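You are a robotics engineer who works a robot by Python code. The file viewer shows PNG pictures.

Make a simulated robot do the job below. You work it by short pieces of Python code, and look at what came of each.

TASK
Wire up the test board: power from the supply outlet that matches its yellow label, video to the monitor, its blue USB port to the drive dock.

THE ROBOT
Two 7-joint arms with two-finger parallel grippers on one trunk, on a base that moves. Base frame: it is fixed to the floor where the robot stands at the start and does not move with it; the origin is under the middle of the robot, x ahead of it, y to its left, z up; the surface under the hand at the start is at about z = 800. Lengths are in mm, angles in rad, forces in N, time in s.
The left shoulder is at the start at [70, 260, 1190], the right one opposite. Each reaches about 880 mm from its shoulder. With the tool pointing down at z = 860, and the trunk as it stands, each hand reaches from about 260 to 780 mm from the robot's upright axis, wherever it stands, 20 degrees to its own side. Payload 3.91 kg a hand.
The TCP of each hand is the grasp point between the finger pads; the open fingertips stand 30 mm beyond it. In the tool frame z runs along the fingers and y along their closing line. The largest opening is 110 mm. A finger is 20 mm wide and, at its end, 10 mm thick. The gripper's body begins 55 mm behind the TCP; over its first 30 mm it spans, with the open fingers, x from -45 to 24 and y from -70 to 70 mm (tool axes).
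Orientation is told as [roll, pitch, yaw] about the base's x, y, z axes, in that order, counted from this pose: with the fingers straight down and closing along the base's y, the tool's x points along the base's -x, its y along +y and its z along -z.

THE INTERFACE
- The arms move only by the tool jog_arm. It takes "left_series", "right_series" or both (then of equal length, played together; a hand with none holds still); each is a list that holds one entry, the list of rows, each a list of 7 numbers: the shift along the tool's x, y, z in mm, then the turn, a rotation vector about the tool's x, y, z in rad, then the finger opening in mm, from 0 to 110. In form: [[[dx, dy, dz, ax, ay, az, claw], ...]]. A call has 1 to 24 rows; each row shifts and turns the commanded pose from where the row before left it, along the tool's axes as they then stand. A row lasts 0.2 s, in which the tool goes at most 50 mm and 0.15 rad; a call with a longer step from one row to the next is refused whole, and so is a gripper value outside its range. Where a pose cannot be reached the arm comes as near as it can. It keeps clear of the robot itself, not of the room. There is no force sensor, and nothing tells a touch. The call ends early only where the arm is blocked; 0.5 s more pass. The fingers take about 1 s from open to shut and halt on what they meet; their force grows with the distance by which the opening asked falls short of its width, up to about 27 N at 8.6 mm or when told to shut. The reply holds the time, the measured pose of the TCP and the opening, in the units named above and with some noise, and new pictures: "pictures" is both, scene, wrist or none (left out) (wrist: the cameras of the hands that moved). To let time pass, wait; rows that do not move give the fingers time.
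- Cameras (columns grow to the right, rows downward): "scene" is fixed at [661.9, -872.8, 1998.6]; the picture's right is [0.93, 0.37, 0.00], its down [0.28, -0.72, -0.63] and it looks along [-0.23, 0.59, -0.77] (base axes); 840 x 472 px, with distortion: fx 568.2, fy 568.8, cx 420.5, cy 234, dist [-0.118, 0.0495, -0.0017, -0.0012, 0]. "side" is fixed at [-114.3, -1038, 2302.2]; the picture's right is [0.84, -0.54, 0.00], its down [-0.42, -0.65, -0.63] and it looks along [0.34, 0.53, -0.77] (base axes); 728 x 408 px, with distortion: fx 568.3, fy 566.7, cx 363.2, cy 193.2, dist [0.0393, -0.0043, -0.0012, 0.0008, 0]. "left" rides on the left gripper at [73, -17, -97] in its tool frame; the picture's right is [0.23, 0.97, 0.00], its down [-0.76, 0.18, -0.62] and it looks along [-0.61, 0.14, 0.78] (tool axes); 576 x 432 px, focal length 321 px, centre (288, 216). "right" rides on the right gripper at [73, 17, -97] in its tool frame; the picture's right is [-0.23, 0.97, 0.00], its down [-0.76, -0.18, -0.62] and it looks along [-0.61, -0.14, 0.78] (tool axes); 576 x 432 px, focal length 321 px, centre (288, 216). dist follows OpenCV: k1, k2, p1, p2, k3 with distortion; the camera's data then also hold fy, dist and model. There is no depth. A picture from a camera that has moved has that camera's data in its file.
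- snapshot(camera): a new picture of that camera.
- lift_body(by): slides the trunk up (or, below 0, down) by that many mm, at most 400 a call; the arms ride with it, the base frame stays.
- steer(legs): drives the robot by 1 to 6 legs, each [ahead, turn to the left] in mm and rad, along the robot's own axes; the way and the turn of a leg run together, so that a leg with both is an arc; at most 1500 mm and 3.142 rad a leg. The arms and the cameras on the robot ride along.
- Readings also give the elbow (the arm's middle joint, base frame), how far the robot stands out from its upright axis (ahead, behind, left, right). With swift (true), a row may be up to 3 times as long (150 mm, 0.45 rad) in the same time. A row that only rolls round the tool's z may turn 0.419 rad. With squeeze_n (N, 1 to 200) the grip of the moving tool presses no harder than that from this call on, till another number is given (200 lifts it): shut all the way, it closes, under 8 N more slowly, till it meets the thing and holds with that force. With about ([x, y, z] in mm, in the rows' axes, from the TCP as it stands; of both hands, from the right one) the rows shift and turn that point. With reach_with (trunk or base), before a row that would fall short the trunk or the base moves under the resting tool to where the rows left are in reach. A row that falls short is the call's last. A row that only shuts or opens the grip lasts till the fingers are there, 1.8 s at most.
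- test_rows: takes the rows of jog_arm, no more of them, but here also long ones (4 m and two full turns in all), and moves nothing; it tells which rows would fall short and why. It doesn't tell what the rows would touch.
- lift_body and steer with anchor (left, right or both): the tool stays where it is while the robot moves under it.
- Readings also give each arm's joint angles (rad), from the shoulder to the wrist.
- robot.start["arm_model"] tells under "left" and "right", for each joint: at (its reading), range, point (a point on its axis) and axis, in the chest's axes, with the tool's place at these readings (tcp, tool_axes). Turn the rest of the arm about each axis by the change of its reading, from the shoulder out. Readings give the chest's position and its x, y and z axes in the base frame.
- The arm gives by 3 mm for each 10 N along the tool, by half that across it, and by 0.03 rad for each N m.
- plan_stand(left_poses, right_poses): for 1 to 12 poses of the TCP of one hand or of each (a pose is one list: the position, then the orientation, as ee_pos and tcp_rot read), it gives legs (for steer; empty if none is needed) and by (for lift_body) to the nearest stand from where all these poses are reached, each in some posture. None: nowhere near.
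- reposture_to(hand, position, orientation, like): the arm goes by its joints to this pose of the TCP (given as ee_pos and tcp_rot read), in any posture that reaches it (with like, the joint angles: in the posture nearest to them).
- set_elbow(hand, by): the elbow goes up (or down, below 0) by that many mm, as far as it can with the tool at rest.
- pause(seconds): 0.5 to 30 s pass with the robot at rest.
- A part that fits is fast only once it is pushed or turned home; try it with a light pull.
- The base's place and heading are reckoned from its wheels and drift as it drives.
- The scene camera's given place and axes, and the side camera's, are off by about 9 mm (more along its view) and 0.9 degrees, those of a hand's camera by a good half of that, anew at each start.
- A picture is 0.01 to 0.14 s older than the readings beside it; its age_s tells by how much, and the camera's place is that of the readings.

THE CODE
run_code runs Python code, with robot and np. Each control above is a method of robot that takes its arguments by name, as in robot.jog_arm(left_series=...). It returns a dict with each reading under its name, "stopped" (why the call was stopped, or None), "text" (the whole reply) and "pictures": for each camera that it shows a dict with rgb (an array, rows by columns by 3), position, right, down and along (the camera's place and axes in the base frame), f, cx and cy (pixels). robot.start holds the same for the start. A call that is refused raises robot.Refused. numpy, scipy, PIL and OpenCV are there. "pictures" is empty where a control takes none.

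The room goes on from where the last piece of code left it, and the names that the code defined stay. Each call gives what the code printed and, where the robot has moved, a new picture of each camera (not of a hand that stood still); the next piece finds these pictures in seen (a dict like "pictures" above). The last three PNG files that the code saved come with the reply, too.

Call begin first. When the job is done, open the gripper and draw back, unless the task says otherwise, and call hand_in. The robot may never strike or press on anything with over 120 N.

Request:
begin()

```text
The code runs in /workdir/runs/start0.
t: 0.0
left_ee_pos: [565.2, 245.8, 1142.9]
left_tcp_rot: [0.0, 0.0, 0.0]
left_opening: 110.1
left_joint angles: [2.234, 0.407, -2.049, 1.473, -1.459, 0.614, 2.524]
left_elbow: [362.6, 382.4, 1399.2]
right_ee_pos: [360.2, -529.9, 1144.4]
right_tcp_rot: [0.0, 0.002, 0.002]
right_opening: 109.9
right_joint angles: [-0.038, 2.321, 0.005, 1.979, -1.18, 0.658, 2.131]
right_elbow: [110.7, -537.4, 1446.1]
trunk travel left (down, up): [-700.0, 240.0]
robot x, y, heading: [1.9, 0.4, -0.002]
stands out: [618.0, 284.0, 466.0, 617.0]
chest position: [-0.5, -0.2, 1188.9]
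chest axes: [[1.0, 0.0, -0.0001], [0.0, 1.0, 0.0001], [0.0001, -0.0001, 1.0]]
at 0 s; pictures: scene, right, left, side
```

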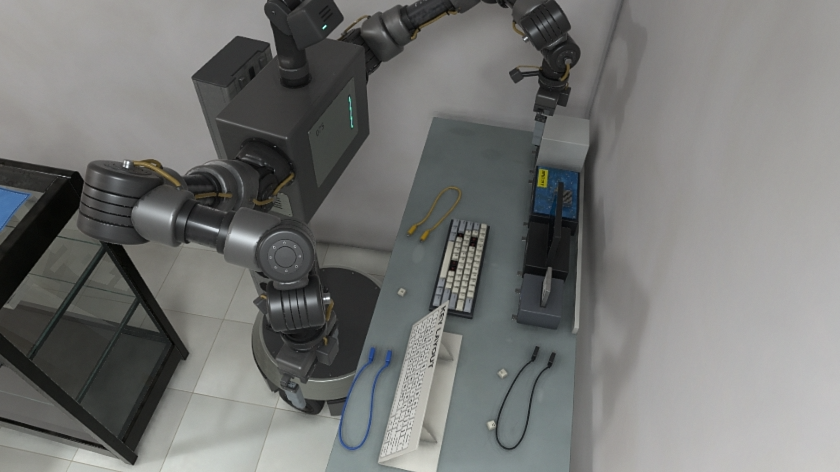

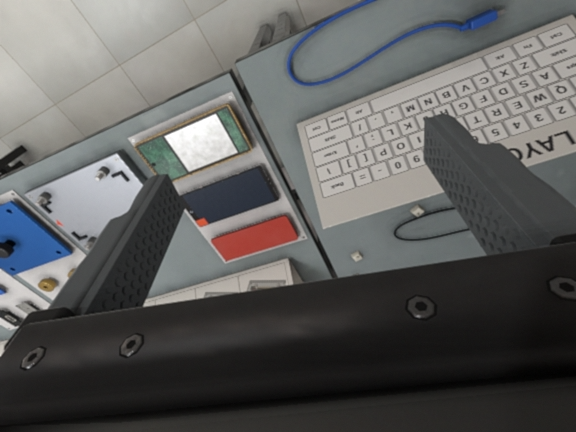

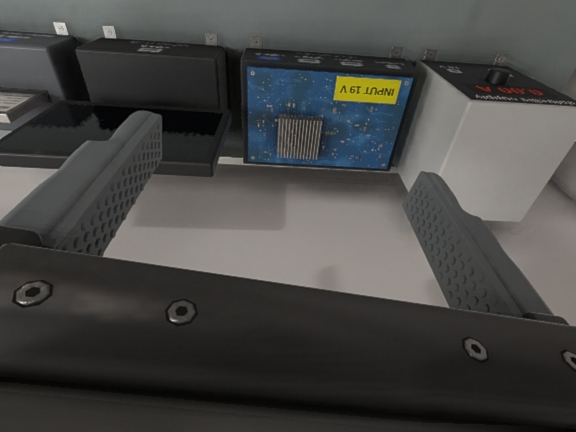

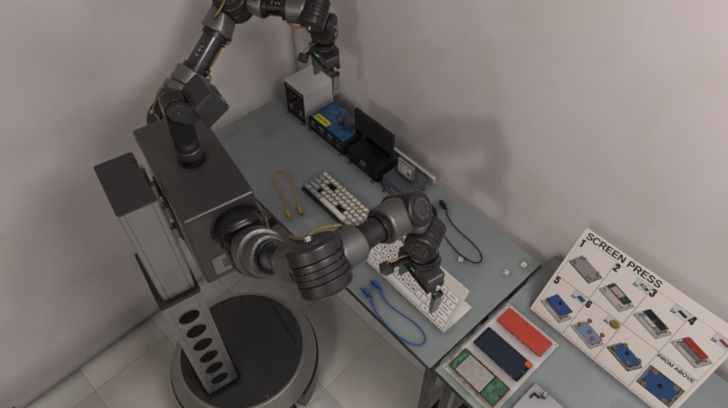

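```python
import cv2, numpy as np, json
from PIL import Image
print(robot.start.keys())
for k,v in robot.start['pictures'].items():
    print(k,{a:b for a,b in v.items() if a!='rgb'})
print(json.dumps(robot.start['arm_model']))
def crop(p,box,s,name):
    rgb=p['rgb'] if isinstance(p,dict) else p
    x0,y0,x1,y1=box
    im=cv2.resize(np.ascontiguousarray(rgb[y0:y1,x0:x1]),None,fx=s,fy=s,interpolation=cv2.INTER_CUBIC)
    Image.fromarray(im).save(name)
P=robot.start['pictures']
crop(P['scene'],(320,100,620,472),3,'a.png')
crop(P['side'],(240,50,540,360),3,'b.png')
crop(P['left'],(0,0,576,230),2.5,'c.png')
```

```text
dict_keys(['stopped', 'text', 't', 'left_ee_pos', 'left_tcp_rot', 'left_opening', 'left_joint angles', 'left_elbow', 'right_ee_pos', 'right_tcp_rot', 'right_opening', 'right_joint angles', 'right_elbow', 'trunk travel left (down, up)', 'robot x, y, heading', 'stands out', 'chest position', 'chest axes', 'pictures', 'arm_model'])
scene {'position': array([ 661.9, -872.8, 1998.6]), 'right': array([0.9304, 0.3666, 0.    ]), 'down': array([ 0.2834, -0.7193, -0.6342]), 'along': array([-0.2325,  0.5901, -0.7731]), 'f': 568.2, 'cx': 420.5, 'cy': 234.0, 'fy': 568.8, 'dist': array([-0.118 ,  0.0495, -0.0017, -0.0012,  0.    ]), 'model': 'radial', 'age_s': 0.047}
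right {'position': array([ 286.5, -511.9, 1240.3]), 'right': array([2.272e-01, 9.739e-01, 3.000e-04]), 'down': array([ 0.761 , -0.1777,  0.6239]), 'along': array([ 0.6077, -0.1415, -0.7814]), 'f': 321.3, 'cx': 288.0, 'cy': 216.0, 'age_s': 0.038}
left {'position': array([ 492.5,  229.5, 1241.3]), 'right': array([-2.279e-01,  9.737e-01,  4.000e-04]), 'down': array([0.7618, 0.1781, 0.6229]), 'along': array([ 0.6064,  0.1422, -0.7823]), 'f': 321.3, 'cx': 288.0, 'cy': 216.0, 'age_s': 0.042}
side {'position': array([ -114.3, -1038. ,  2302.2]), 'right': array([ 0.8442, -0.536 ,  0.    ]), 'down': array([-0.4151, -0.6538, -0.6327]), 'along': array([ 0.3391,  0.5341, -0.7744]), 'f': 568.3, 'cx': 363.2, 'cy': 193.2, 'fy': 566.7, 'dist': array([ 0.0393, -0.0043, -0.0012,  0.0008,  0.    ]), 'model': 'radial', 'age_s': 0.036}
{"left": {"at": [2.2335, 0.40684, -2.04814, 1.47323, -1.45997, 0.61453, 2.52392], "range": [[-1.15192, 2.96706], [-0.40143, 2.56563], [-2.56563, 2.56563], [0.03491, 2.51327], [-1.46608, 1.46608], [-2.00713, 2.00713], [-3.00197, 3.00197]], "point": [[69.8, 187.9, 0.1], [69.8, 260.3, 0.1], [152.0, 305.2, 64.2], [361.1, 384.8, 209.4], [527.4, 220.0, 206.3], [563.9, 245.8, 143.0], [563.9, 245.8, 88.0]], "axis": [[0.0, -1.0, 0.0001], [-0.6153, 0.0001, 0.7883], [-0.7239, -0.3958, -0.5651], [0.4032, 0.4219, -0.8121], [-0.666, -0.4733, -0.5766], [-0.5791, 0.8152, -0.0003], [-0.0001, 0.0002, 1.0]], "slides": [false, false, false, false, false, false, false], "tcp": [563.9, 245.8, -47.0], "tool_axes": [[-1.0, 0.0, -0.0001], [0.0, 1.0, -0.0002], [0.0001, -0.0002, -1.0]]}, "right": {"at": [-0.03822, 2.32076, 0.00576, 1.97903, -1.17967, 0.65799, 2.13157], "range": [[-1.15192, 2.96706], [-0.40143, 2.56563], [-2.56563, 2.56563], [0.03491, 2.51327], [-1.46608, 1.46608], [-2.00713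, 2.00713], [-3.00197, 3.00197]], "point": [[69.8, -187.6, 0.1], [69.8, -260.0, 0.1], [72.8, -343.1, 77.4], [110.6, -536.7, 256.8], [334.2, -489.3, 205.8], [359.4, -529.4, 144.5], [359.4, -529.4, 89.5]], "axis": [[0.0, -1.0, 0.0001], [-0.9993, 0.0, 0.0381], [0.026, -0.7317, 0.6812], [0.0221, 0.6817, 0.7313], [0.4207, -0.6699, 0.6117], [0.8468, 0.5318, 0.0001], [0.0002, -0.0001, -1.0]], "slides": [false, false, false, false, false, false, false], "tcp": [359.4, -529.4, -45.5], "tool_axes": [[-1.0, -0.0001, -0.0002], [-0.0001, 1.0, -0.0001], [0.0002, -0.0001, -1.0]]}}
at 0 s; pictures: a.png, b.png, c.png
```

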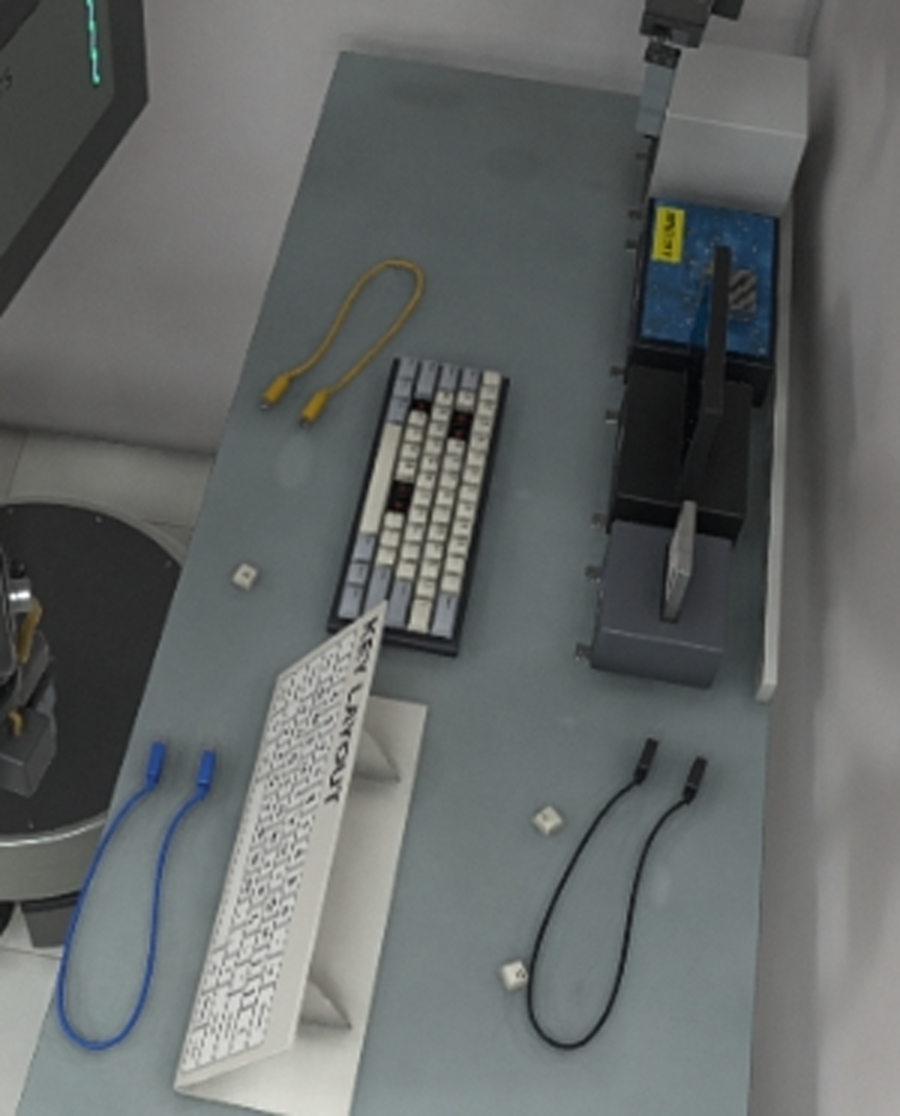

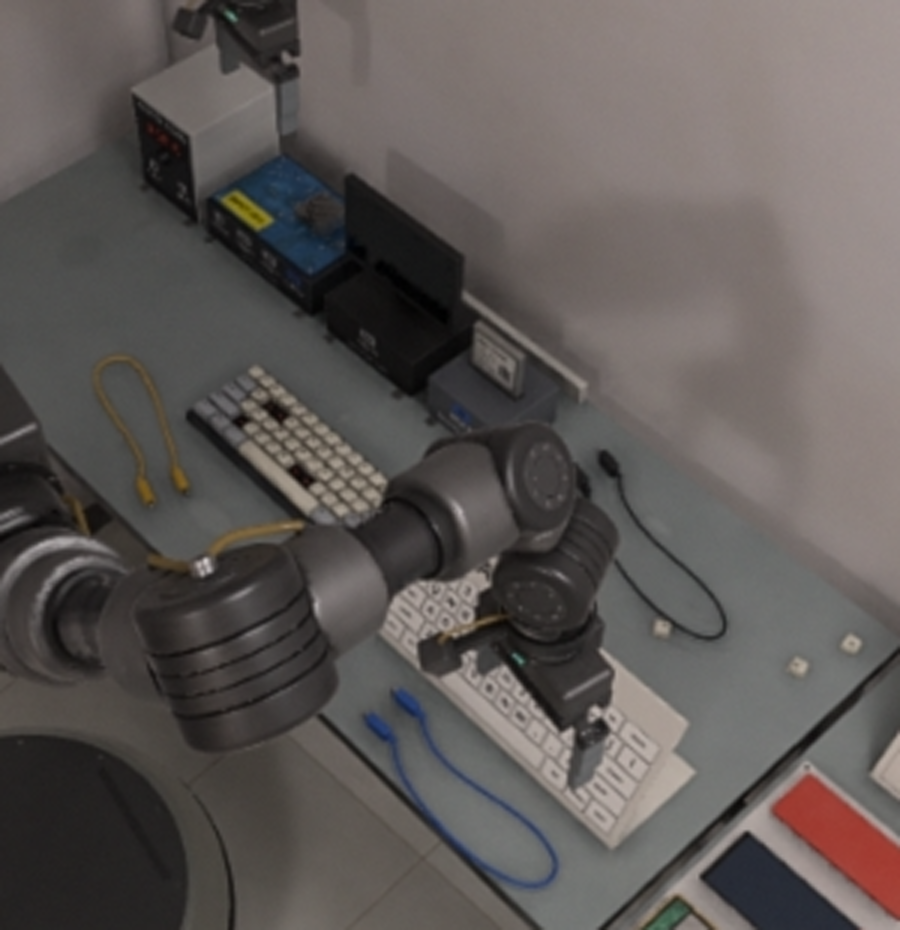

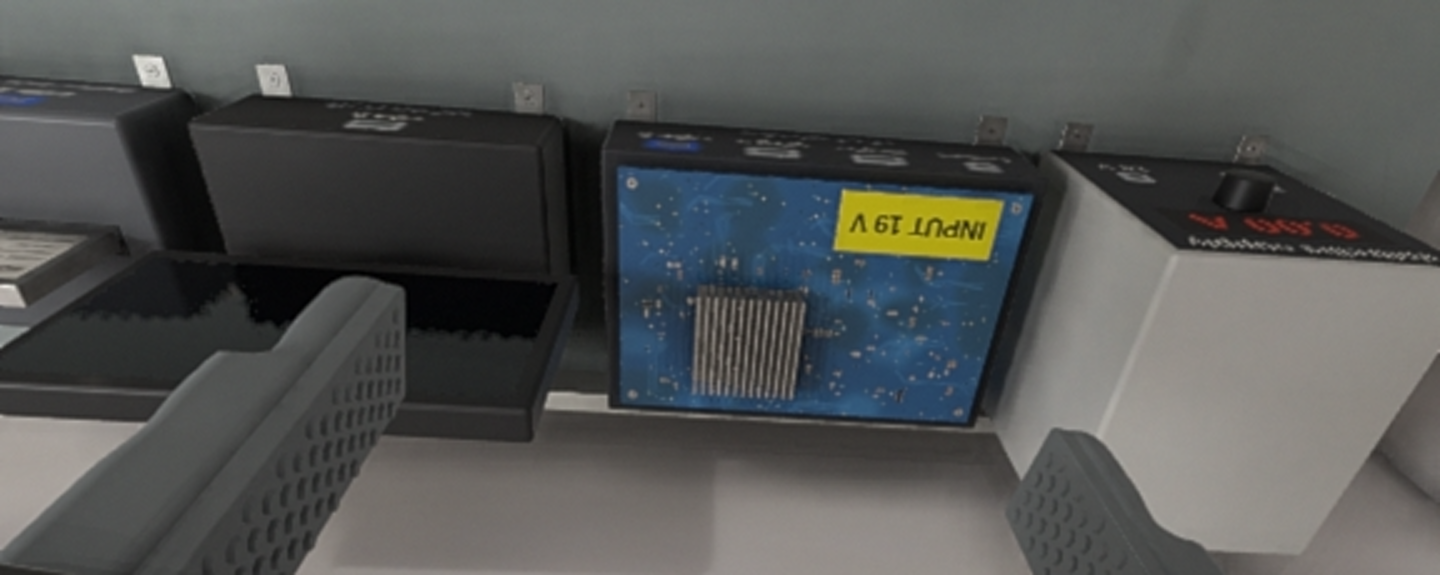

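```python
from scipy.spatial.transform import Rotation as Ro
np.set_printoptions(precision=1,suppress=True,linewidth=150)
R0=np.diag([-1.,1,-1])
def rot2R(r): return Ro.from_euler('xyz',r).as_matrix()@R0
def R2rot(R): return Ro.from_matrix(R@R0.T).as_euler('xyz')
def Kof(p):
    return np.array([[p['f'],0,p['cx']],[0,p.get('fy',p['f']),p['cy']],[0,0,1.]])
def camR(p): return np.array([p['right'],p['down'],p['along']],float)
def ray(p,uv):
    d=np.array(p.get('dist',np.zeros(5)),float)
    n=cv2.undistortPoints(np.array([[uv]],float),Kof(p),d)[0,0]
    v=camR(p).T@np.array([n[0],n[1],1.]); return np.array(p['position'],float),v/np.linalg.norm(v)
def hit(p,uv,z=800,ax=2):
    o,v=ray(p,uv); return o+v*(z-o[ax])/v[ax]
def proj(p,X):
    X=np.atleast_2d(np.array(X,float))
    c=(camR(p)@(X-np.array(p['position'])).T).T
    uv,_=cv2.projectPoints(c,np.zeros(3),np.zeros(3),Kof(p),np.array(p.get('dist',np.zeros(5)),float))
    return uv[:,0,:]
def tri(obs):
    A=np.zeros((3,3));b=np.zeros(3);rs=[]
    for p,uv in obs:
        o,v=ray(p,uv);M=np.eye(3)-np.outer(v,v);A+=M;b+=M@o;rs.append((M,o))
    X=np.linalg.solve(A,b)
    return X,np.array([np.linalg.norm(M@(X-o)) for M,o in rs])
S=P['scene'];D=P['side'];L=P['left'];Rr=P['right']
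def sa(u,v): return (320+u/3,100+v/3)
def sb(u,v): return (240+u/3,50+v/3)
for n,uv in dict(y1=(276,390),y2=(315,406),yloop=(395,262),b1=(156,762),b2=(205,770),bloop=(95,1047),k1=(646,758),k2=(695,778),kloop=(568,1047),
   kb1=(397,358),kb2=(509,378),kb3=(459,656),kb4=(328,632),tab1=(340,52),tab2=(20,1110),tab3=(752,1110),stand1=(427,705),stand2=(176,1087),cap=(245,577),cap2=(547,821),cap3=(514,976),dock=(583,652),dock2=(594,572),mon=(597,521),mon2=(611,416),brd=(616,371),brd2=(630,245),ps=(634,214)).items():
    print(n,hit(S,sa(*uv)))
for n,uv in dict(d2=(152,70),m1=(273,78),m2=(529,96),b1=(641,103),b2=(991,130),p1=(1076,135),p2=(1251,146)).items():
    print(n,hit(L,(uv[0]/2.5,uv[1]/2.5)))
print(tri([(S,sa(276,390)),(D,sb(146,492))]))
print(tri([(S,sa(156,762)),(D,sb(378,727))]))
print(tri([(S,sa(695,778)),(D,sb(610,462))]))
print('stand top',hit(S,sa(386,602),950),hit(S,sa(386,602),900))
print(tri([(S,sa(293,1045)),(D,sb(689,722))]))
print('psu top',tri([(S,sa(665,116)),(D,sb(191,133))]))
print('mon top',tri([(S,sa(712,408)),(D,sb(462,257))]))
print('board',tri([(S,sa(640,340)),(D,sb(310,275)),(L,(618/2.5,166/2.5))]))
```

```text
y1 [274.5  46.7 800. ]
y2 [314.6  42.2 800. ]
yloop [321.7 239.8 800. ]
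b1 [ 329. -337.  800.]
b2 [ 367.2 -329.2  800. ]
bloop [ 381.7 -557.7  800. ]
k1 [ 685.1 -194.6  800. ]
k2 [ 725.6 -197.8  800. ]
kloop [ 692.2 -436.2  800. ]
kb1 [364.7 123.8 800. ]
kb2 [469.  138.8 800. ]
kb3 [ 518.6 -159.5  800. ]
kb4 [ 411.2 -177.   800. ]
tab1 [158.8 519.9 800. ]
tab2 [ 352.6 -617.3  800. ]
tab3 [ 825.2 -434.1  800. ]
stand1 [ 509.1 -211.8  800. ]
stand2 [ 446.1 -562.2  800. ]
cap [ 326.9 -152.1  800. ]
cap2 [ 627.6 -274.   800. ]
cap3 [ 640.8 -400.1  800. ]
dock [ 612.2 -119.2  800. ]
dock2 [599.5 -40.1 800. ]
mon [587.8  12.  800. ]
mon2 [568.8 129.7 800. ]
brd [559.3 183.5 800. ]
brd2 [530.5 347.9 800. ]
ps [523.3 392.1 800. ]
d2 [616.3 -20.8 800. ]
m1 [606.6  35.3 800. ]
m2 [586.3 156.  800. ]
b1 [576.9 209.6 800. ]
b2 [548.9 381.9 800. ]
p1 [541.3 424.3 800. ]
p2 [525.8 512.9 800. ]
(array([280.8,  35.3, 821. ]), array([3.7, 3.7]))
(array([ 336.3, -346.3,  828. ]), array([2.9, 2.9]))
(array([ 723.8, -211.8,  835.3]), array([5.2, 5.2]))
stand top [ 472.7 -224.8  950. ] [ 463.7 -193.9  900. ]
(array([ 531. , -552.5,  963.2]), array([2.2, 2.2]))
psu top (array([536.7, 377.7, 955.5]), array([8., 8.]))
mon top (array([ 655.1,  -11.3, 1018.3]), array([4.8, 4.8]))
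board (array([586.4, 200.8, 844.9]), array([15.9,  5.7, 10.8]))
at 0 s; pictures: none, as the robot has not moved
```

```python
print('wall floor',hit(S,(330,243),0),hit(S,(385,250),0),hit(S,(170,240),0),hit(D,(20,385),0),hit(D,(150,315),0))
state={'last':robot.start,'open':{'left':110.,'right':110.}}
def upd(r):
    state['last']=r; return r
def pose(h,r=None):
    r=r or state['last']
    return np.array(r[h+'_ee_pos'],float),rot2R(r[h+'_tcp_rot'])
def mkrows(p0,Ra,p1,Rb,claw,step=40,astep=0.12,n=None):
    rv=Ro.from_matrix(Ra.T@Rb).as_rotvec()
    if n is None: n=max(1,int(np.ceil(max(np.linalg.norm(p1-p0)/step,np.linalg.norm(rv)/astep))))
    rows=[];R=Ra.copy();dR=Ro.from_rotvec(rv/n).as_matrix()
    for i in range(n):
        d=R.T@((p1-p0)/n); rows.append([float(x) for x in (*d,*(rv/n),claw)]); R=R@dR
    return rows
def status(h=None):
    r=state['last']
    for hh in ([h] if h else ['left','right']):
        print(hh,'pos',np.array(r[hh+'_ee_pos']),'rot',r[hh+'_tcp_rot'],'open',r[hh+'_opening'],'elbow',r[hh+'_elbow'],'q',r[hh+'_joint angles'])
    print('t',r['t'],'stopped',r['stopped'],'chest',r['chest position'],'base',r['robot x, y, heading'])
def jog(h,rows,pics=None,**kw):
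    for i in range(0,len(rows),24):
        a={h+'_series':[rows[i:i+24]]}
        if pics and i+24>=len(rows): a['pictures']=pics
        r=upd(robot.jog_arm(**a,**kw))
        if r['stopped']: print('STOPPED',r['stopped']); print(r['text']); break
    return r
def goto(h,p,rot=None,claw=None,step=40,astep=0.12,pics=None,**kw):
    p0,Ra=pose(h)
    Rb=Ra if rot is None else (np.array(rot) if np.ndim(rot)==2 else rot2R(rot))
    if claw is not None: state['open'][h]=float(claw)
    return jog(h,mkrows(p0,Ra,np.array(p,float),Rb,state['open'][h],step,astep),pics,**kw)
def test(h,wps):
    p0,Ra=pose(h);rows=[]
    for p,rot in wps:
        Rb=np.array(rot) if np.ndim(rot)==2 else rot2R(rot)
        rows+=mkrows(p0,Ra,np.array(p,float),Rb,state['open'][h],150,0.4);p0,Ra=np.array(p,float),Rb
    r=robot.test_rows(**{h+'_series':[rows]});print(r['text']);return r
views=[]
def snap(h):
    r=robot.snapshot(camera=h)
    p=dict(r['pictures'][h])
    if h+'_ee_pos' in r: upd(r)
    p['hand']=h
    if h in('left','right'): p['tp'],p['tR']=pose(h)
    views.append(p);return len(views)-1
def show(i,name,box=None,s=2,flip=True,gain=1.0,gamma=1.0):
    rgb=views[i]['rgb']
    if flip: rgb=rgb[::-1,::-1]
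    rgb=np.clip(255*(rgb/255.*gain)**gamma,0,255).astype(np.uint8)
    crop(rgb,box or (0,0,rgb.shape[1],rgb.shape[0]),s,name)
r=robot.snapshot(camera='left');print(r.keys());print(r['text'])
test('left',[([430,300,1050],[0,-0.3,0.167]),([430,330,920],[0,-0.4,0.167])])
```

```text
wall floor [-299.   454.5    0. ] [-52.4 509.2   0. ] [-998.2  195.8    0. ] [-819.1  444.7    0. ] [-277.8  465.8    0. ]
dict_keys(['stopped', 'text', 'taken', 'pictures'])
taken
left hand would fall short: row 2, 3 (row 2: joint 5, 7 at its end (1 is at the shoulder); short by 73.0 mm and 0.14 rad; another posture of the arm reaches the last pose; with reach_with the robot looks for a place from which the rows are in reach)
at 0 s; pictures: scene, side
```

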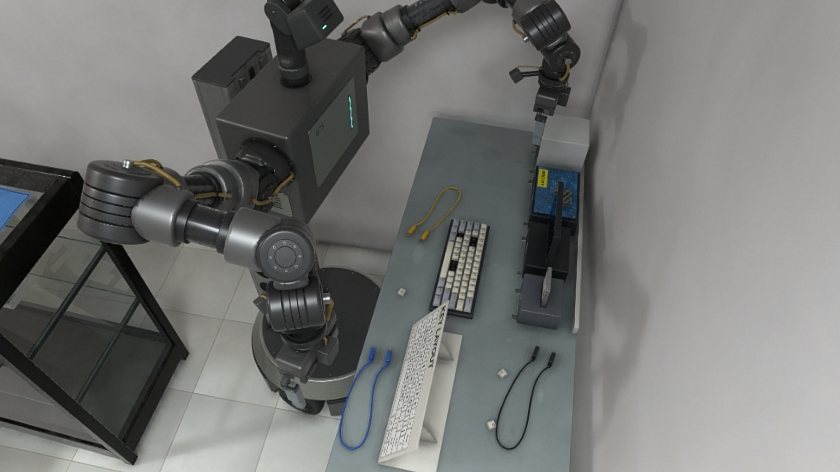

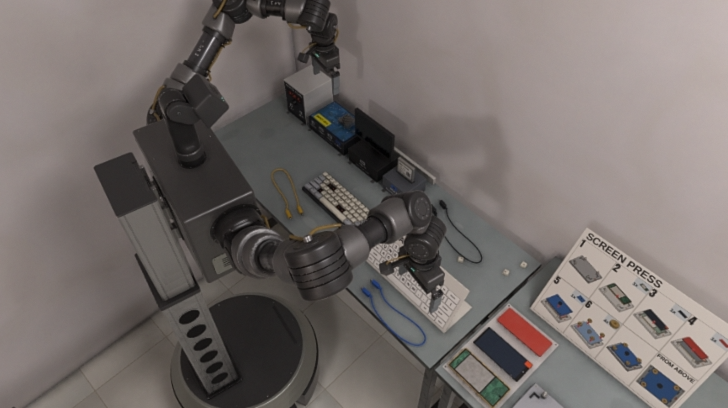

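```python
from scipy.optimize import least_squares
AM=robot.start['arm_model']
def fk(h,q,chest=None,cR=np.eye(3)):
    m=AM[h];R=np.eye(3);t=np.zeros(3);pts=[]
    if chest is None:
        chest=np.array(state['last']['chest position']);cR=np.array(state['last']['chest axes']).T
    for i in range(7):
        p=np.array(m['point'][i]);a=np.array(m['axis'][i]);a=a/np.linalg.norm(a)
        pts.append(R@p+t)
        Ri=Ro.from_rotvec(a*(q[i]-m['at'][i])).as_matrix()
        t=t+R@(p-Ri@p);R=R@Ri
    tcp=R@np.array(m['tcp'])+t;TR=R@np.array(m['tool_axes']).T
    return cR@tcp+chest,cR@TR,np.array(pts)@cR.T+chest
def ik(h,p,R,q0,chest=None,cR=np.eye(3),w=0.02):
    rg=np.array(AM[h]['range']);q0=np.clip(q0,rg[:,0]+.03,rg[:,1]-.03)
    def f(q):
        a,b,_=fk(h,q,chest,cR)
        return np.r_[(a-p)/10,Ro.from_matrix(b.T@R).as_rotvec()*30,w*(q-q0)]
    s=least_squares(f,q0,bounds=(rg[:,0]+.02,rg[:,1]-.02),max_nfev=60)
    return s.x,np.linalg.norm(s.fun[:6])
def iks(h,p,rot,chest=None,cR=np.eye(3),n=14,seed=0,pr=True):
    R=np.array(rot) if np.ndim(rot)==2 else rot2R(rot)
    rg=np.array(AM[h]['range']);rs=np.random.RandomState(seed);out=[]
    for k in range(n):
        q,e=ik(h,np.array(p,float),R,rs.uniform(rg[:,0],rg[:,1]),chest,cR)
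        if e<0.05:
            mg=np.min(np.minimum(q-rg[:,0],rg[:,1]-q));out.append((mg,q,fk(h,q,chest,cR)[2]))
    out.sort(key=lambda x:-x[0])
    if pr:
        for mg,q,pts in out: print(' margin %.2f'%mg,[round(float(x),2) for x in q],'elbow',pts[3],'wrist',pts[4])
    return out
import time
t=time.time()
print(fk('left',state['last']['left_joint angles']))
for p,rot in [([430,330,920],[0,-0.4,0.167]),([500,430,850],[0,-0.4,0.167]),([560,100,850],[0,-0.4,0.167])]:
    print(p);iks('left',p,rot)
print(time.time()-t)
```

```text
(array([ 563.7,  245.8, 1142. ]), array([[-1., -0.,  0.],
       [-0.,  1., -0.],
       [-0., -0., -1.]]), array([[  69.3,  187.7, 1189. ],
       [  69.3,  260.1, 1189. ],
       [ 151.5,  305. , 1253.2],
       [ 360.5,  384.6, 1398.4],
       [ 526.9,  220. , 1395.3],
       [ 563.5,  245.8, 1332. ],
       [ 563.5,  245.8, 1277. ]]))
[430, 330, 920]
 margin 0.02 [2.0, -0.36, 2.3, 2.43, 0.96, -0.52, 2.98] elbow [ 408.1  149.1 1319.7] wrist [ 365.   325.3 1171.7]
 margin 0.02 [1.97, -0.38, 2.25, 2.43, 1.01, -0.52, 2.98] elbow [ 409.3  141.5 1309.6] wrist [ 364.6  325.5 1171.7]
[500, 430, 850]
 margin 0.35 [1.38, 1.14, -1.65, 1.97, -1.12, -0.5, 2.47] elbow [ 251.6  590.9 1150.6] wrist [ 423.4  440.4 1099. ]
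 margin 0.12 [0.99, 1.11, -1.09, 1.95, -1.35, -0.56, 2.42] elbow [ 238.7  586.6 1094.8] wrist [ 425.4  445.3 1097.4]
 margin 0.07 [0.31, 0.06, 0.43, 2.01, 0.09, -1.93, -0.35] elbow [210.3 296.  838.3] wrist [380.1 384.2 973.2]
 margin 0.03 [0.56, -0.21, 0.99, 1.99, -0.82, -1.98, -0.06] elbow [284.6 207.1 880.8] wrist [375.  404.2 969.2]
 margin 0.03 [0.58, -0.22, 1.02, 1.99, -0.86, -1.98, -0.05] elbow [288.9 204.4 884.3] wrist [375.  405.1 969. ]
[560, 100, 850]
 margin 0.10 [0.51, 0.03, -0.6, 1.79, 0.11, -1.91, 0.64] elbow [275.8 255.2 870.4] wrist [436.2 123.3 978.6]
 margin 0.08 [0.44, -0.14, -0.26, 1.77, -0.57, -1.93, 0.96] elbow [256.4 198.2 864.5] wrist [449.7 141.7 983.9]
 margin 0.05 [0.44, -0.22, -0.13, 1.75, -0.82, -1.95, 1.08] elbow [254.9 173.4 869.3] wrist [456.7 146.7 985. ]
 margin 0.02 [1.67, 0.14, -2.06, 1.71, -1.15, -0.37, -2.98] elbow [ 447.4  287.4 1210.1] wrist [ 485.    82.9 1102.3]
 margin 0.02 [1.67, 0.14, -2.06, 1.71, -1.15, -0.37, -2.98] elbow [ 447.4  287.4 1210.1] wrist [ 485.    82.9 1102.3]
2.5662896633148193
at 0 s; pictures: none, as the robot has not moved
```

```python
def best(h,p,rot,chest,q0,cR=np.eye(3),extra=None):
    # posture in the elbow-high family, kept from limits
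    R=np.array(rot) if np.ndim(rot)==2 else rot2R(rot)
    rg=np.array(AM[h]['range']);p=np.array(p,float)
    def f(q):
        a,b,pts=fk(h,q,chest,cR)
        mg=np.minimum(q-rg[:,0],rg[:,1]-q)
        wall=max(0,pts[3][1]-(520+0.17*pts[3][0]-120))
        return np.r_[(a-p)/2,Ro.from_matrix(b.T@R).as_rotvec()*100,np.maximum(0,0.5-mg),wall/50,0.01*(q-q0)]
    s=least_squares(f,np.clip(q0,rg[:,0]+.01,rg[:,1]-.01),bounds=(rg[:,0],rg[:,1]),max_nfev=80)
    q=s.x;mg=np.minimum(q-rg[:,0],rg[:,1]-q)
    return q,np.linalg.norm(s.fun[:6]),mg.min(),int(mg.argmin())+1,fk(h,q,chest,cR)[2][3]
qL=np.array(state['last']['left_joint angles']);qR=np.array(state['last']['right_joint angles'])
for cz in (1100,1190,1300,1420):
  for pitch in (0,-0.35):
    s=''
    for p in ([505,490,850],[530,360,835],[555,230,835],[575,95,835],[600,-60,835]):
        q,e,mg,j,el=best('left',p,[0,pitch,0.167],np.array([0,0,cz]),qL)
        s+=' | e%.1f m%.2f j%d ey%d'%(e,mg,j,el[1])
    print('L',cz,pitch,s)
    s=''
    for p in ([555,230,835],[575,95,835],[600,-60,835]):
        q,e,mg,j,el=best('right',p,[0,pitch,0.167],np.array([0,0,cz]),np.array([1.5,1,-1.5,1.5,-1.1,0,2.3]))
        s+=' | e%.1f m%.2f j%d %s'%(e,mg,j,el)
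    print('R',cz,pitch,s)
```

```text
L 1100 0  | e0.1 m0.00 j3 ey543 | e0.0 m0.09 j3 ey472 | e0.0 m0.08 j7 ey400 | e0.0 m0.00 j7 ey283 | e0.0 m0.01 j2 ey91
R 1100 0  | e34.0 m0.00 j2 [ 405.9  -84.  1113. ] | e2.1 m0.00 j2 [ 405.   -87.5 1144.7] | e0.0 m0.34 j5 [ 440.7 -228.7 1174.6]
L 1100 -0.35  | e0.2 m0.00 j3 ey587 | e0.0 m0.00 j3 ey491 | e3.4 m0.00 j5 ey443 | e10.6 m0.00 j5 ey318 | e0.0 m0.00 j7 ey142
R 1100 -0.35  | e21.3 m0.00 j2 [ 404.8  -83.7 1071.3] | e0.0 m0.14 j7 [ 429.5 -142.4 1130.9] | e0.0 m0.17 j7 [ 443.7 -286.5 1160.3]
L 1190 0  | e0.1 m0.00 j3 ey538 | e0.0 m0.17 j3 ey474 | e0.0 m0.15 j7 ey397 | e0.0 m0.08 j7 ey277 | e1.3 m0.00 j2 ey91
R 1190 0  | e35.8 m0.00 j2 [ 398.3  -83.6 1118.5] | e4.6 m0.00 j2 [ 406.8  -87.2 1164.4] | e0.0 m0.36 j5 [ 447.4 -221.2 1191.9]
L 1190 -0.35  | e0.1 m0.00 j3 ey581 | e0.0 m0.00 j3 ey486 | e0.0 m0.00 j7 ey424 | e1.3 m0.00 j5 ey309 | e0.0 m0.05 j5 ey141
R 1190 -0.35  | e20.0 m0.00 j2 [ 370.   -86.8 1035.2] | e0.0 m0.17 j2 [ 426.1 -141.8 1133.7] | e0.0 m0.31 j7 [ 447.6 -286.9 1164.7]
L 1300 0  | e0.1 m0.00 j3 ey517 | e0.0 m0.39 j3 ey469 | e0.0 m0.34 j7 ey383 | e0.0 m0.30 j7 ey257 | e9.0 m0.00 j2 ey93
R 1300 0  | e38.6 m0.00 j2 [ 339.   -90.3 1093.1] | e12.0 m0.00 j2 [ 392.9  -88.4 1198.6] | e0.0 m0.29 j2 [ 431.2 -190.7 1206.6]
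L 1300 -0.35  | e0.1 m0.00 j3 ey558 | e0.0 m0.06 j3 ey474 | e0.0 m0.36 j7 ey428 | e0.0 m0.22 j5 ey303 | e0.0 m0.15 j2 ey138
R 1300 -0.35  | e19.6 m0.00 j2 [ 321.3  -87.1 1074.4] | e0.0 m0.16 j2 [ 385.  -141.4 1124.9] | e0.0 m0.50 j5 [ 428.1 -278.9 1175.9]
L 1420 0  | e0.0 m0.09 j3 ey477 | e0.0 m0.60 j5 ey429 | e0.0 m0.56 j5 ey329 | e0.0 m0.21 j2 ey166 | e24.5 m0.00 j2 ey96
R 1420 0  | e49.9 m0.00 j2 [ 303.   -89.5 1173.8] | e26.7 m0.00 j2 [ 363.2  -94.  1245.5] | e7.1 m0.00 j3 [ 370.5 -135.2 1224.9]
L 1420 -0.35  | e0.1 m0.00 j3 ey512 | e0.0 m0.37 j3 ey464 | e0.0 m0.50 j7 ey380 | e0.0 m0.50 j2 ey266 | e4.7 m0.00 j2 ey90
R 1420 -0.35  | e34.9 m0.00 j2 [ 294.6  -85.4 1168.9] | e1.3 m0.00 j2 [ 311.9  -90.1 1182.1] | e0.0 m0.45 j2 [ 368.2 -245.9 1185.8]
at 0 s; pictures: none, as the robot has not moved
```

```python
upd(robot.lift_body(by=180));status()
r=test('left',[([450,290,1100],[0,0,0.167]),([430,290,980],[0,-0.2,0.167])])
```

```text
left pos [ 564.   246.  1322.4] rot [0.0, 0.0, 0.0] open 110.1 elbow [361.1, 384.8, 1581.6] q [2.236, 0.405, -2.054, 1.473, -1.456, 0.618, 2.524]
right pos [ 360.2 -529.4 1322.7] rot [0.0, 0.002, 0.002] open 109.9 elbow [111.8, -538.8, 1624.5] q [-0.04, 2.32, 0.005, 1.979, -1.178, 0.656, 2.133]
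t 2.8 stopped None chest [1.0, -1.0, 1370.7] base [1.9, 0.4, -0.002]
left hand would fall short: row 2, 3 (row 2: joint 5, 7 at its end (1 is at the shoulder); short by 34.0 mm and 0.017 rad; another posture of the arm reaches the last pose; with reach_with the robot looks for a place from which the rows are in reach)
at 3 s; pictures: scene, right, left, side
```

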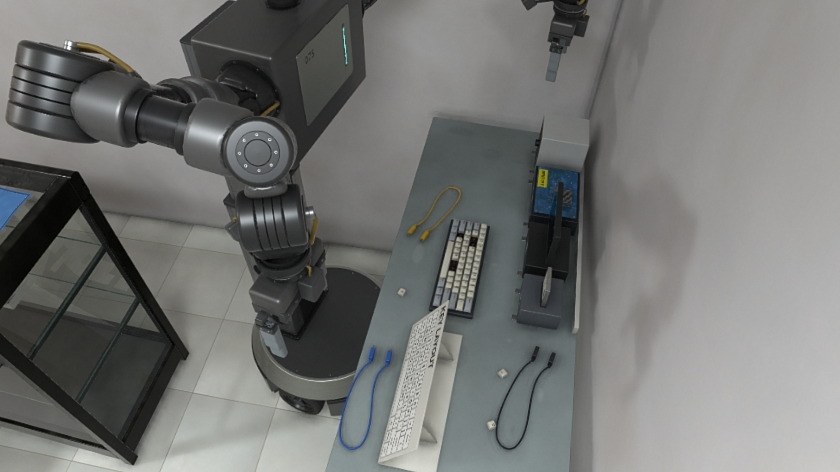

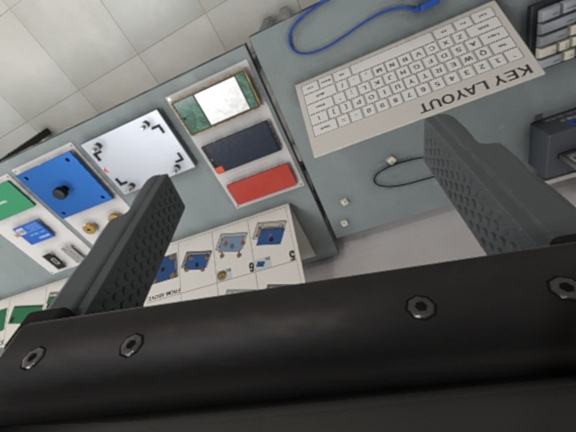

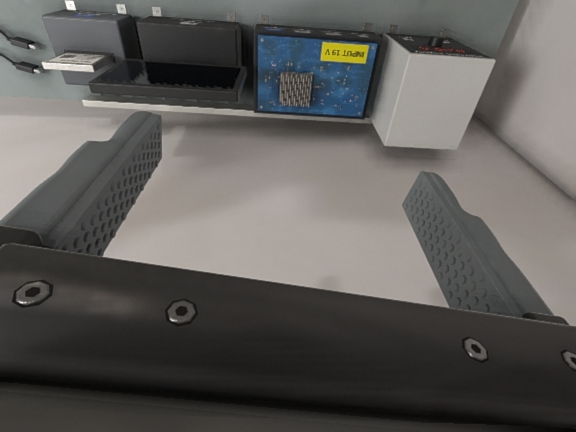

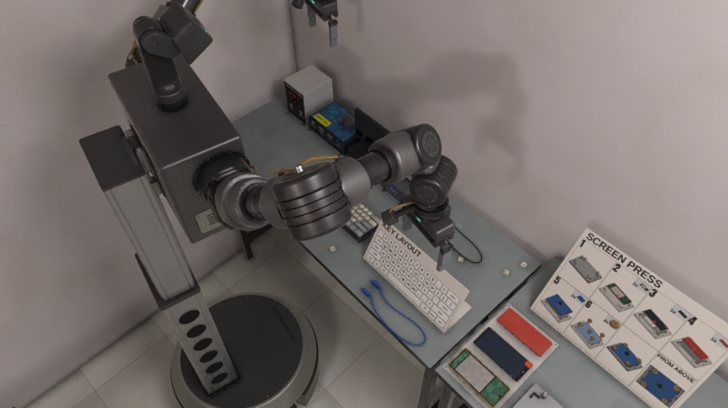

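```python
print('cabinet feet',hit(S,(186,355),0),hit(S,(132,462),0))
for z in (900,1000,1100): print(z,hit(S,(80,174),z))
for wps in ([([540,280,1100],[0,0,0.0]),([430,290,980],[0,0,0.0])],
            [([540,280,1100],[0,0,0.0]),([430,290,980],[0,-0.2,0.0])],
            [([540,280,1100],[0,0,0.0]),([430,290,920],[0,-0.3,0.0])]):
    test('left',wps)
for bx in (0,-100,-160):
  cR=Ro.from_euler('z',0.167).as_matrix()
  for cz in (1190,1300,1400):
   for pitch in (-0.2,-0.5):
    s=''
    for p in ([505,490,850],[530,360,835],[555,230,835],[575,95,835],[430,290,920]):
        q,e,mg,j,el=best('left',p,[0,pitch,0.167],np.array([bx,bx*0.168,cz]),qL,cR)
        s+=' | e%.1f m%.2f j%d ey%d'%(e,mg,j,el[1]-0.17*el[0])
    print('L',bx,cz,pitch,s)
```

```text
cabinet feet [-574.1 -262.9    0. ] [-505.1 -693.     0. ]
900 [-652.  -185.6  900. ]
1000 [-532.4 -248.2 1000. ]
1100 [-412.8 -310.7 1100. ]
every row is in reach
every row is in reach
every row is in reach
L 0 1190 -0.2  | e0.1 m0.00 j3 ey488 | e0.0 m0.15 j3 ey408 | e0.0 m0.19 j7 ey336 | e0.0 m0.16 j7 ey208 | e7.1 m0.00 j7 ey463
L 0 1190 -0.5  | e0.1 m0.00 j3 ey528 | e0.0 m0.00 j3 ey411 | e0.0 m0.13 j7 ey364 | e0.0 m0.07 j7 ey233 | e15.2 m0.00 j7 ey492
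L 0 1300 -0.2  | e0.1 m0.00 j3 ey468 | e0.0 m0.30 j3 ey406 | e0.0 m0.41 j7 ey324 | e0.0 m0.30 j2 ey192 | e0.1 m0.00 j7 ey431
L 0 1300 -0.5  | e0.1 m0.00 j3 ey505 | e0.0 m0.06 j3 ey408 | e0.0 m0.50 j7 ey366 | e0.0 m0.42 j5 ey244 | e2.3 m0.00 j7 ey463
L 0 1400 -0.2  | e0.0 m0.00 j3 ey434 | e0.0 m0.50 j3 ey386 | e0.0 m0.50 j3 ey279 | e0.0 m0.10 j2 ey123 | e0.0 m0.15 j7 ey406
L 0 1400 -0.5  | e0.1 m0.00 j3 ey468 | e0.0 m0.26 j3 ey405 | e0.0 m0.50 j3 ey319 | e0.0 m0.37 j2 ey220 | e0.0 m0.15 j7 ey407
L -100 1190 -0.2  | e0.0 m0.00 j3 ey420 | e0.0 m0.48 j5 ey370 | e0.0 m0.44 j5 ey262 | e0.0 m0.03 j2 ey104 | e0.0 m0.15 j7 ey403
L -100 1190 -0.5  | e0.1 m0.00 j3 ey467 | e0.0 m0.28 j3 ey406 | e0.0 m0.48 j5 ey329 | e0.0 m0.31 j2 ey196 | e0.0 m0.00 j7 ey408
L -100 1300 -0.2  | e0.0 m0.47 j5 ey402 | e0.0 m0.50 j3 ey333 | e0.0 m0.34 j2 ey213 | e8.2 m0.00 j3 ey102 | e0.0 m0.27 j7 ey401
L -100 1300 -0.5  | e0.0 m0.00 j3 ey442 | e0.0 m0.50 j3 ey399 | e0.0 m0.52 j3 ey293 | e0.0 m0.29 j2 ey193 | e0.0 m0.16 j7 ey406
L -100 1400 -0.2  | e3.1 m0.00 j3 ey329 | e2.9 m0.00 j3 ey253 | e9.8 m0.00 j3 ey181 | e19.6 m0.07 j2 ey129 | e0.0 m0.50 j7 ey393
L -100 1400 -0.5  | e0.0 m0.29 j3 ey412 | e0.0 m0.58 j3 ey348 | e0.0 m0.46 j2 ey258 | e7.7 m0.08 j2 ey122 | e0.0 m0.38 j3 ey404
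L -160 1190 -0.2  | e0.0 m0.07 j3 ey338 | e0.0 m0.24 j3 ey268 | e2.4 m0.00 j3 ey176 | e15.4 m0.00 j3 ey109 | e0.0 m0.34 j7 ey378
L -160 1190 -0.5  | e0.0 m0.00 j3 ey423 | e0.0 m0.50 j3 ey377 | e0.0 m0.50 j2 ey272 | e0.0 m0.21 j2 ey168 | e0.0 m0.20 j7 ey405
L -160 1300 -0.2  | e7.6 m0.00 j3 ey326 | e6.7 m0.00 j3 ey253 | e13.1 m0.00 j3 ey182 | e26.7 m0.00 j3 ey118 | e0.0 m0.45 j7 ey371
L -160 1300 -0.5  | e0.0 m0.45 j3 ey406 | e0.0 m0.50 j3 ey335 | e0.0 m0.35 j2 ey215 | e6.7 m0.07 j2 ey122 | e0.0 m0.36 j7 ey403
L -160 1400 -0.2  | e23.7 m0.00 j3 ey326 | e23.6 m0.00 j3 ey257 | e29.9 m0.00 j3 ey191 | e40.1 m0.10 j2 ey139 | e0.0 m0.50 j3 ey344
L -160 1400 -0.5  | e8.8 m0.00 j3 ey334 | e8.4 m0.00 j3 ey259 | e13.6 m0.15 j4 ey198 | e28.7 m0.11 j2 ey134 | e0.0 m0.50 j3 ey388
at 3 s; pictures: scene, side
```

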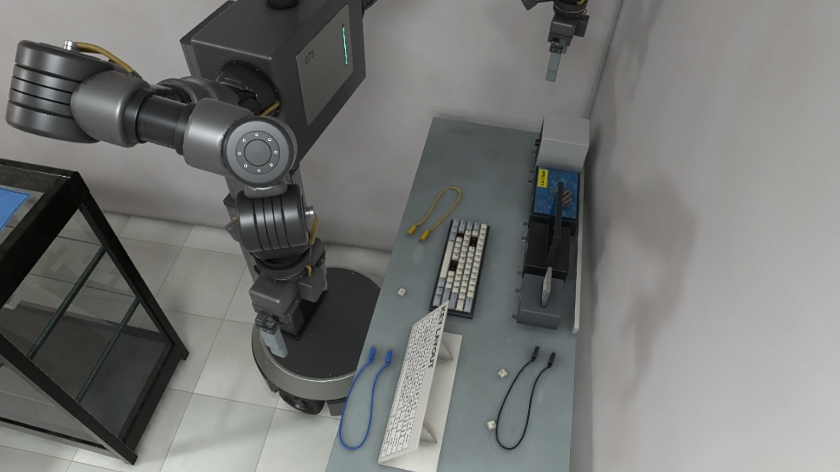

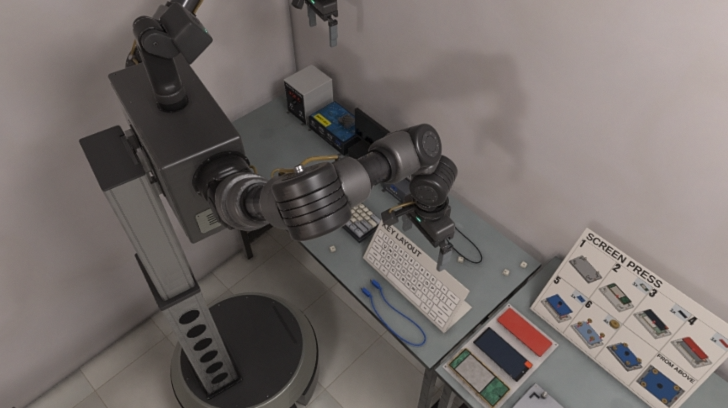

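```python
goto('left',[540,280,1150],[0,0,0]);status('left');i0=snap('left')
goto('left',[470,290,1050],[0,0,0]);status('left');i1=snap('left')
goto('left',[430,290,980],[0,-0.1,0]);status('left');i2=snap('left')
show(i1,'a.png');show(i2,'b.png')
```

```text
left pos [ 542.   281.2 1150.4] rot [0.0, 0.0, 0.0] open 110.1 elbow [380.6, 445.7, 1482.8] q [1.97, 0.579, -2.105, 1.733, -1.215, 0.279, 2.686]
t 5.1 stopped None chest [-0.1, -1.5, 1368.1] base [1.9, 0.4, -0.002]
left pos [ 468.9  287.9 1050.1] rot [0.0, 0.0, 0.0] open 110.1 elbow [377.7, 480.3, 1418.0] q [1.791, 0.682, -2.124, 1.993, -1.127, -0.007, 2.833]
t 7.0 stopped None chest [1.5, 1.3, 1366.0] base [1.9, 0.4, -0.002]
left pos [428.8 290.5 979. ] rot [0.002, -0.1, -0.003] open 110.1 elbow [368.4, 494.2, 1357.1] q [1.592, 0.731, -2.129, 2.098, -1.056, -0.347, 2.864]
t 8.0 stopped None chest [0.9, 0.3, 1367.4] base [1.9, 0.4, -0.002]
at 8 s; pictures: scene, left, side, a.png, b.png
```

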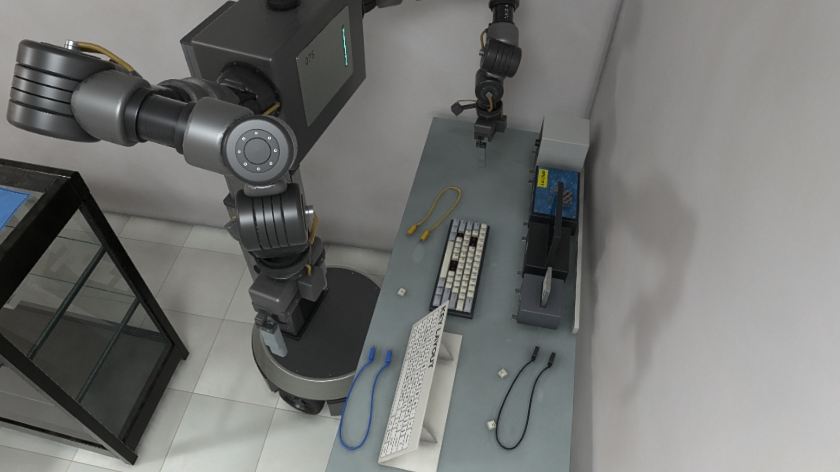

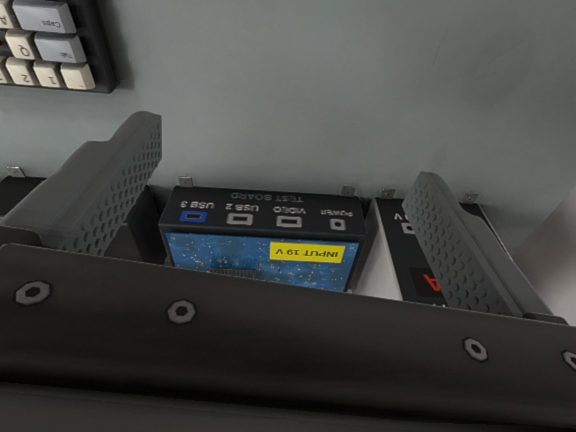

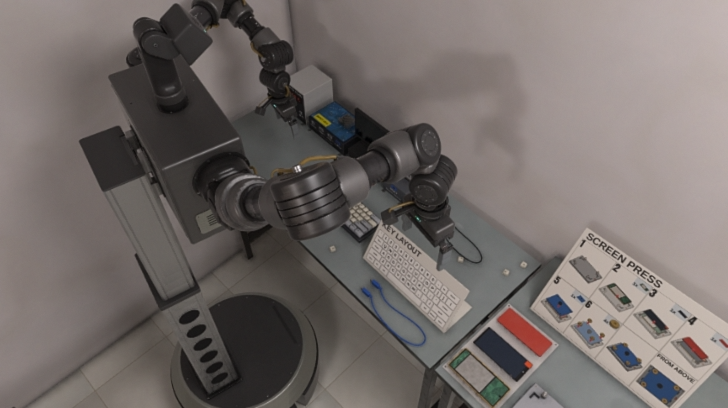

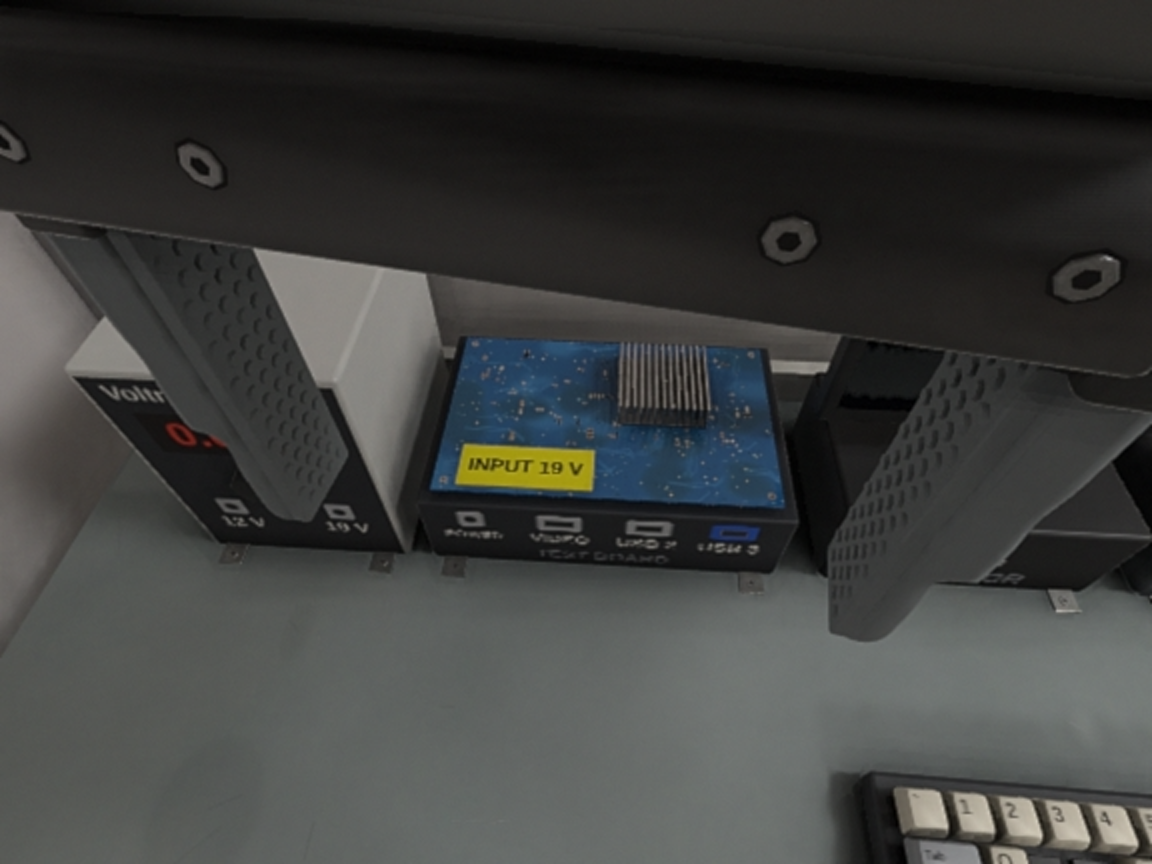

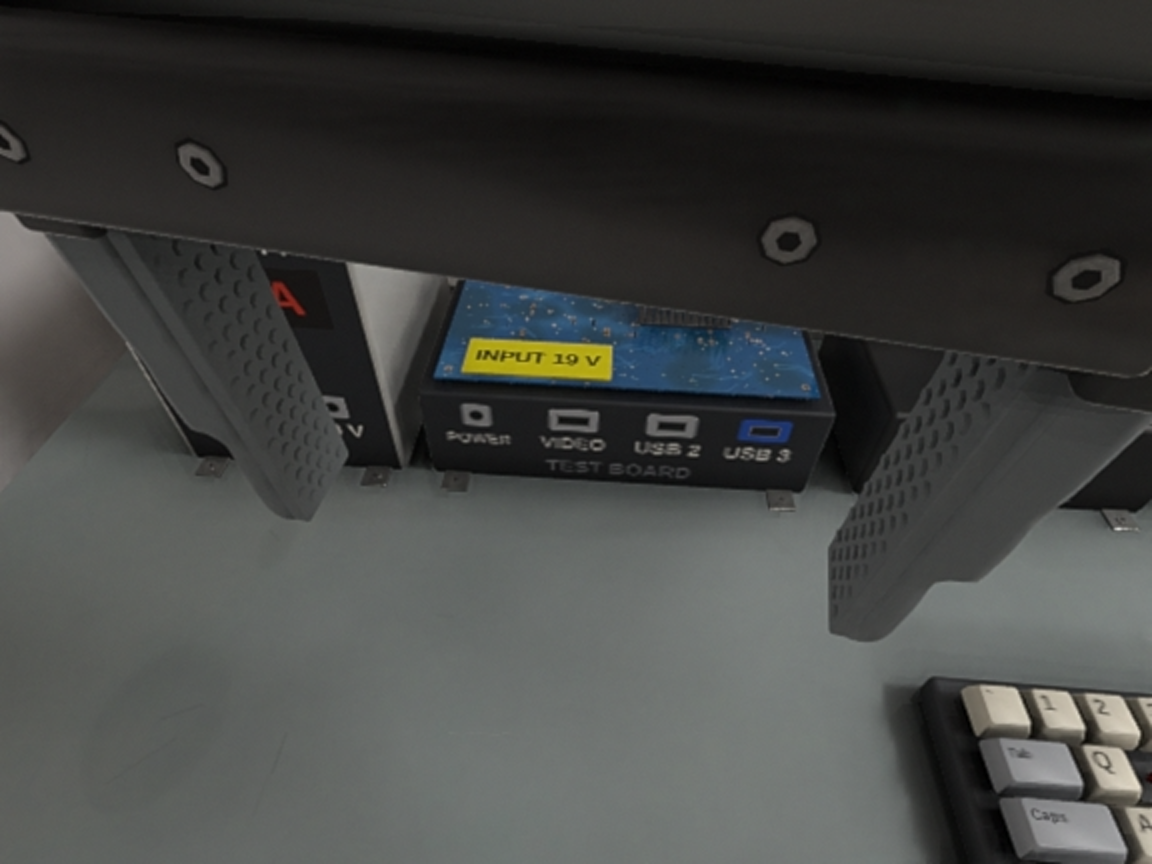

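```python
def uf(u,v,s=2,box=(0,0)):
    # pixel of the flipped, enlarged picture -> raw pixel
    x=box[0]+(u+.5)/s-.5;y=box[1]+(v+.5)/s-.5
    return (575-x,431-y)
print('wall/table',hit(views[i1],uf(0,660)),hit(views[i1],uf(125,465)),hit(views[i2],uf(0,492)))
for n,a,b in [('power',(470,519),(476,414)),('video',(559,523),(573,420)),('usb3',(734,533),(765,430)),('19',(339,512),(333,406)),('tabL',(454,566),(455,482)),('tabR',(751,583),(780,501)),('tabP',(233,553),(210,467))]:
    print(n,tri([(views[i1],uf(*a)),(views[i2],uf(*b))]))
print(views[i2]['position'],views[i2]['tp']+views[i2]['tR']@np.array([73,-17,-97]))
```

```text
wall/table [442.2 599.3 800. ] [570.3 617.6 800. ] [486.9 607.4 800. ]
power (array([556.5, 365.7, 849.1]), array([0.2, 0.2]))
video (array([566.1, 319.1, 847.1]), array([0.4, 0.4]))
usb3 (array([579.8, 227.3, 849.5]), array([0.3, 0.3]))
19 (array([544.8, 435.8, 848.9]), array([0.1, 0.1]))
tabL (array([549.6, 379.6, 801.2]), array([0.2, 0.2]))
tabR (array([578.1, 208.4, 802.1]), array([0.4, 0.4]))
tabP (array([527.7, 511.7, 801.1]), array([0.3, 0.3]))
[ 347.3  273.3 1069.4] [ 346.4  273.6 1068.2]
at 8 s; pictures: none, as the robot has not moved
```

```python
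print(state['last']['stands out'])
show(i0,'a.png',gamma=0.8)
crop(robot.start['pictures']['left']['rgb'],(400,0,576,330),3,'b.png')
print(fk('left',state['last']['left_joint angles'])[2])
```

```text
[485.0, 284.0, 572.0, 615.0]
[[  70.7  188.2 1367.4]
 [  70.7  260.6 1367.4]
 [ 155.2  336.4 1369.1]
 [ 370.3  493.7 1357.2]
 [ 428.   297.1 1244. ]
 [ 410.2  289.9 1168.9]
 [ 415.7  290.  1114.2]]
at 8 s; pictures: a.png, b.png
```

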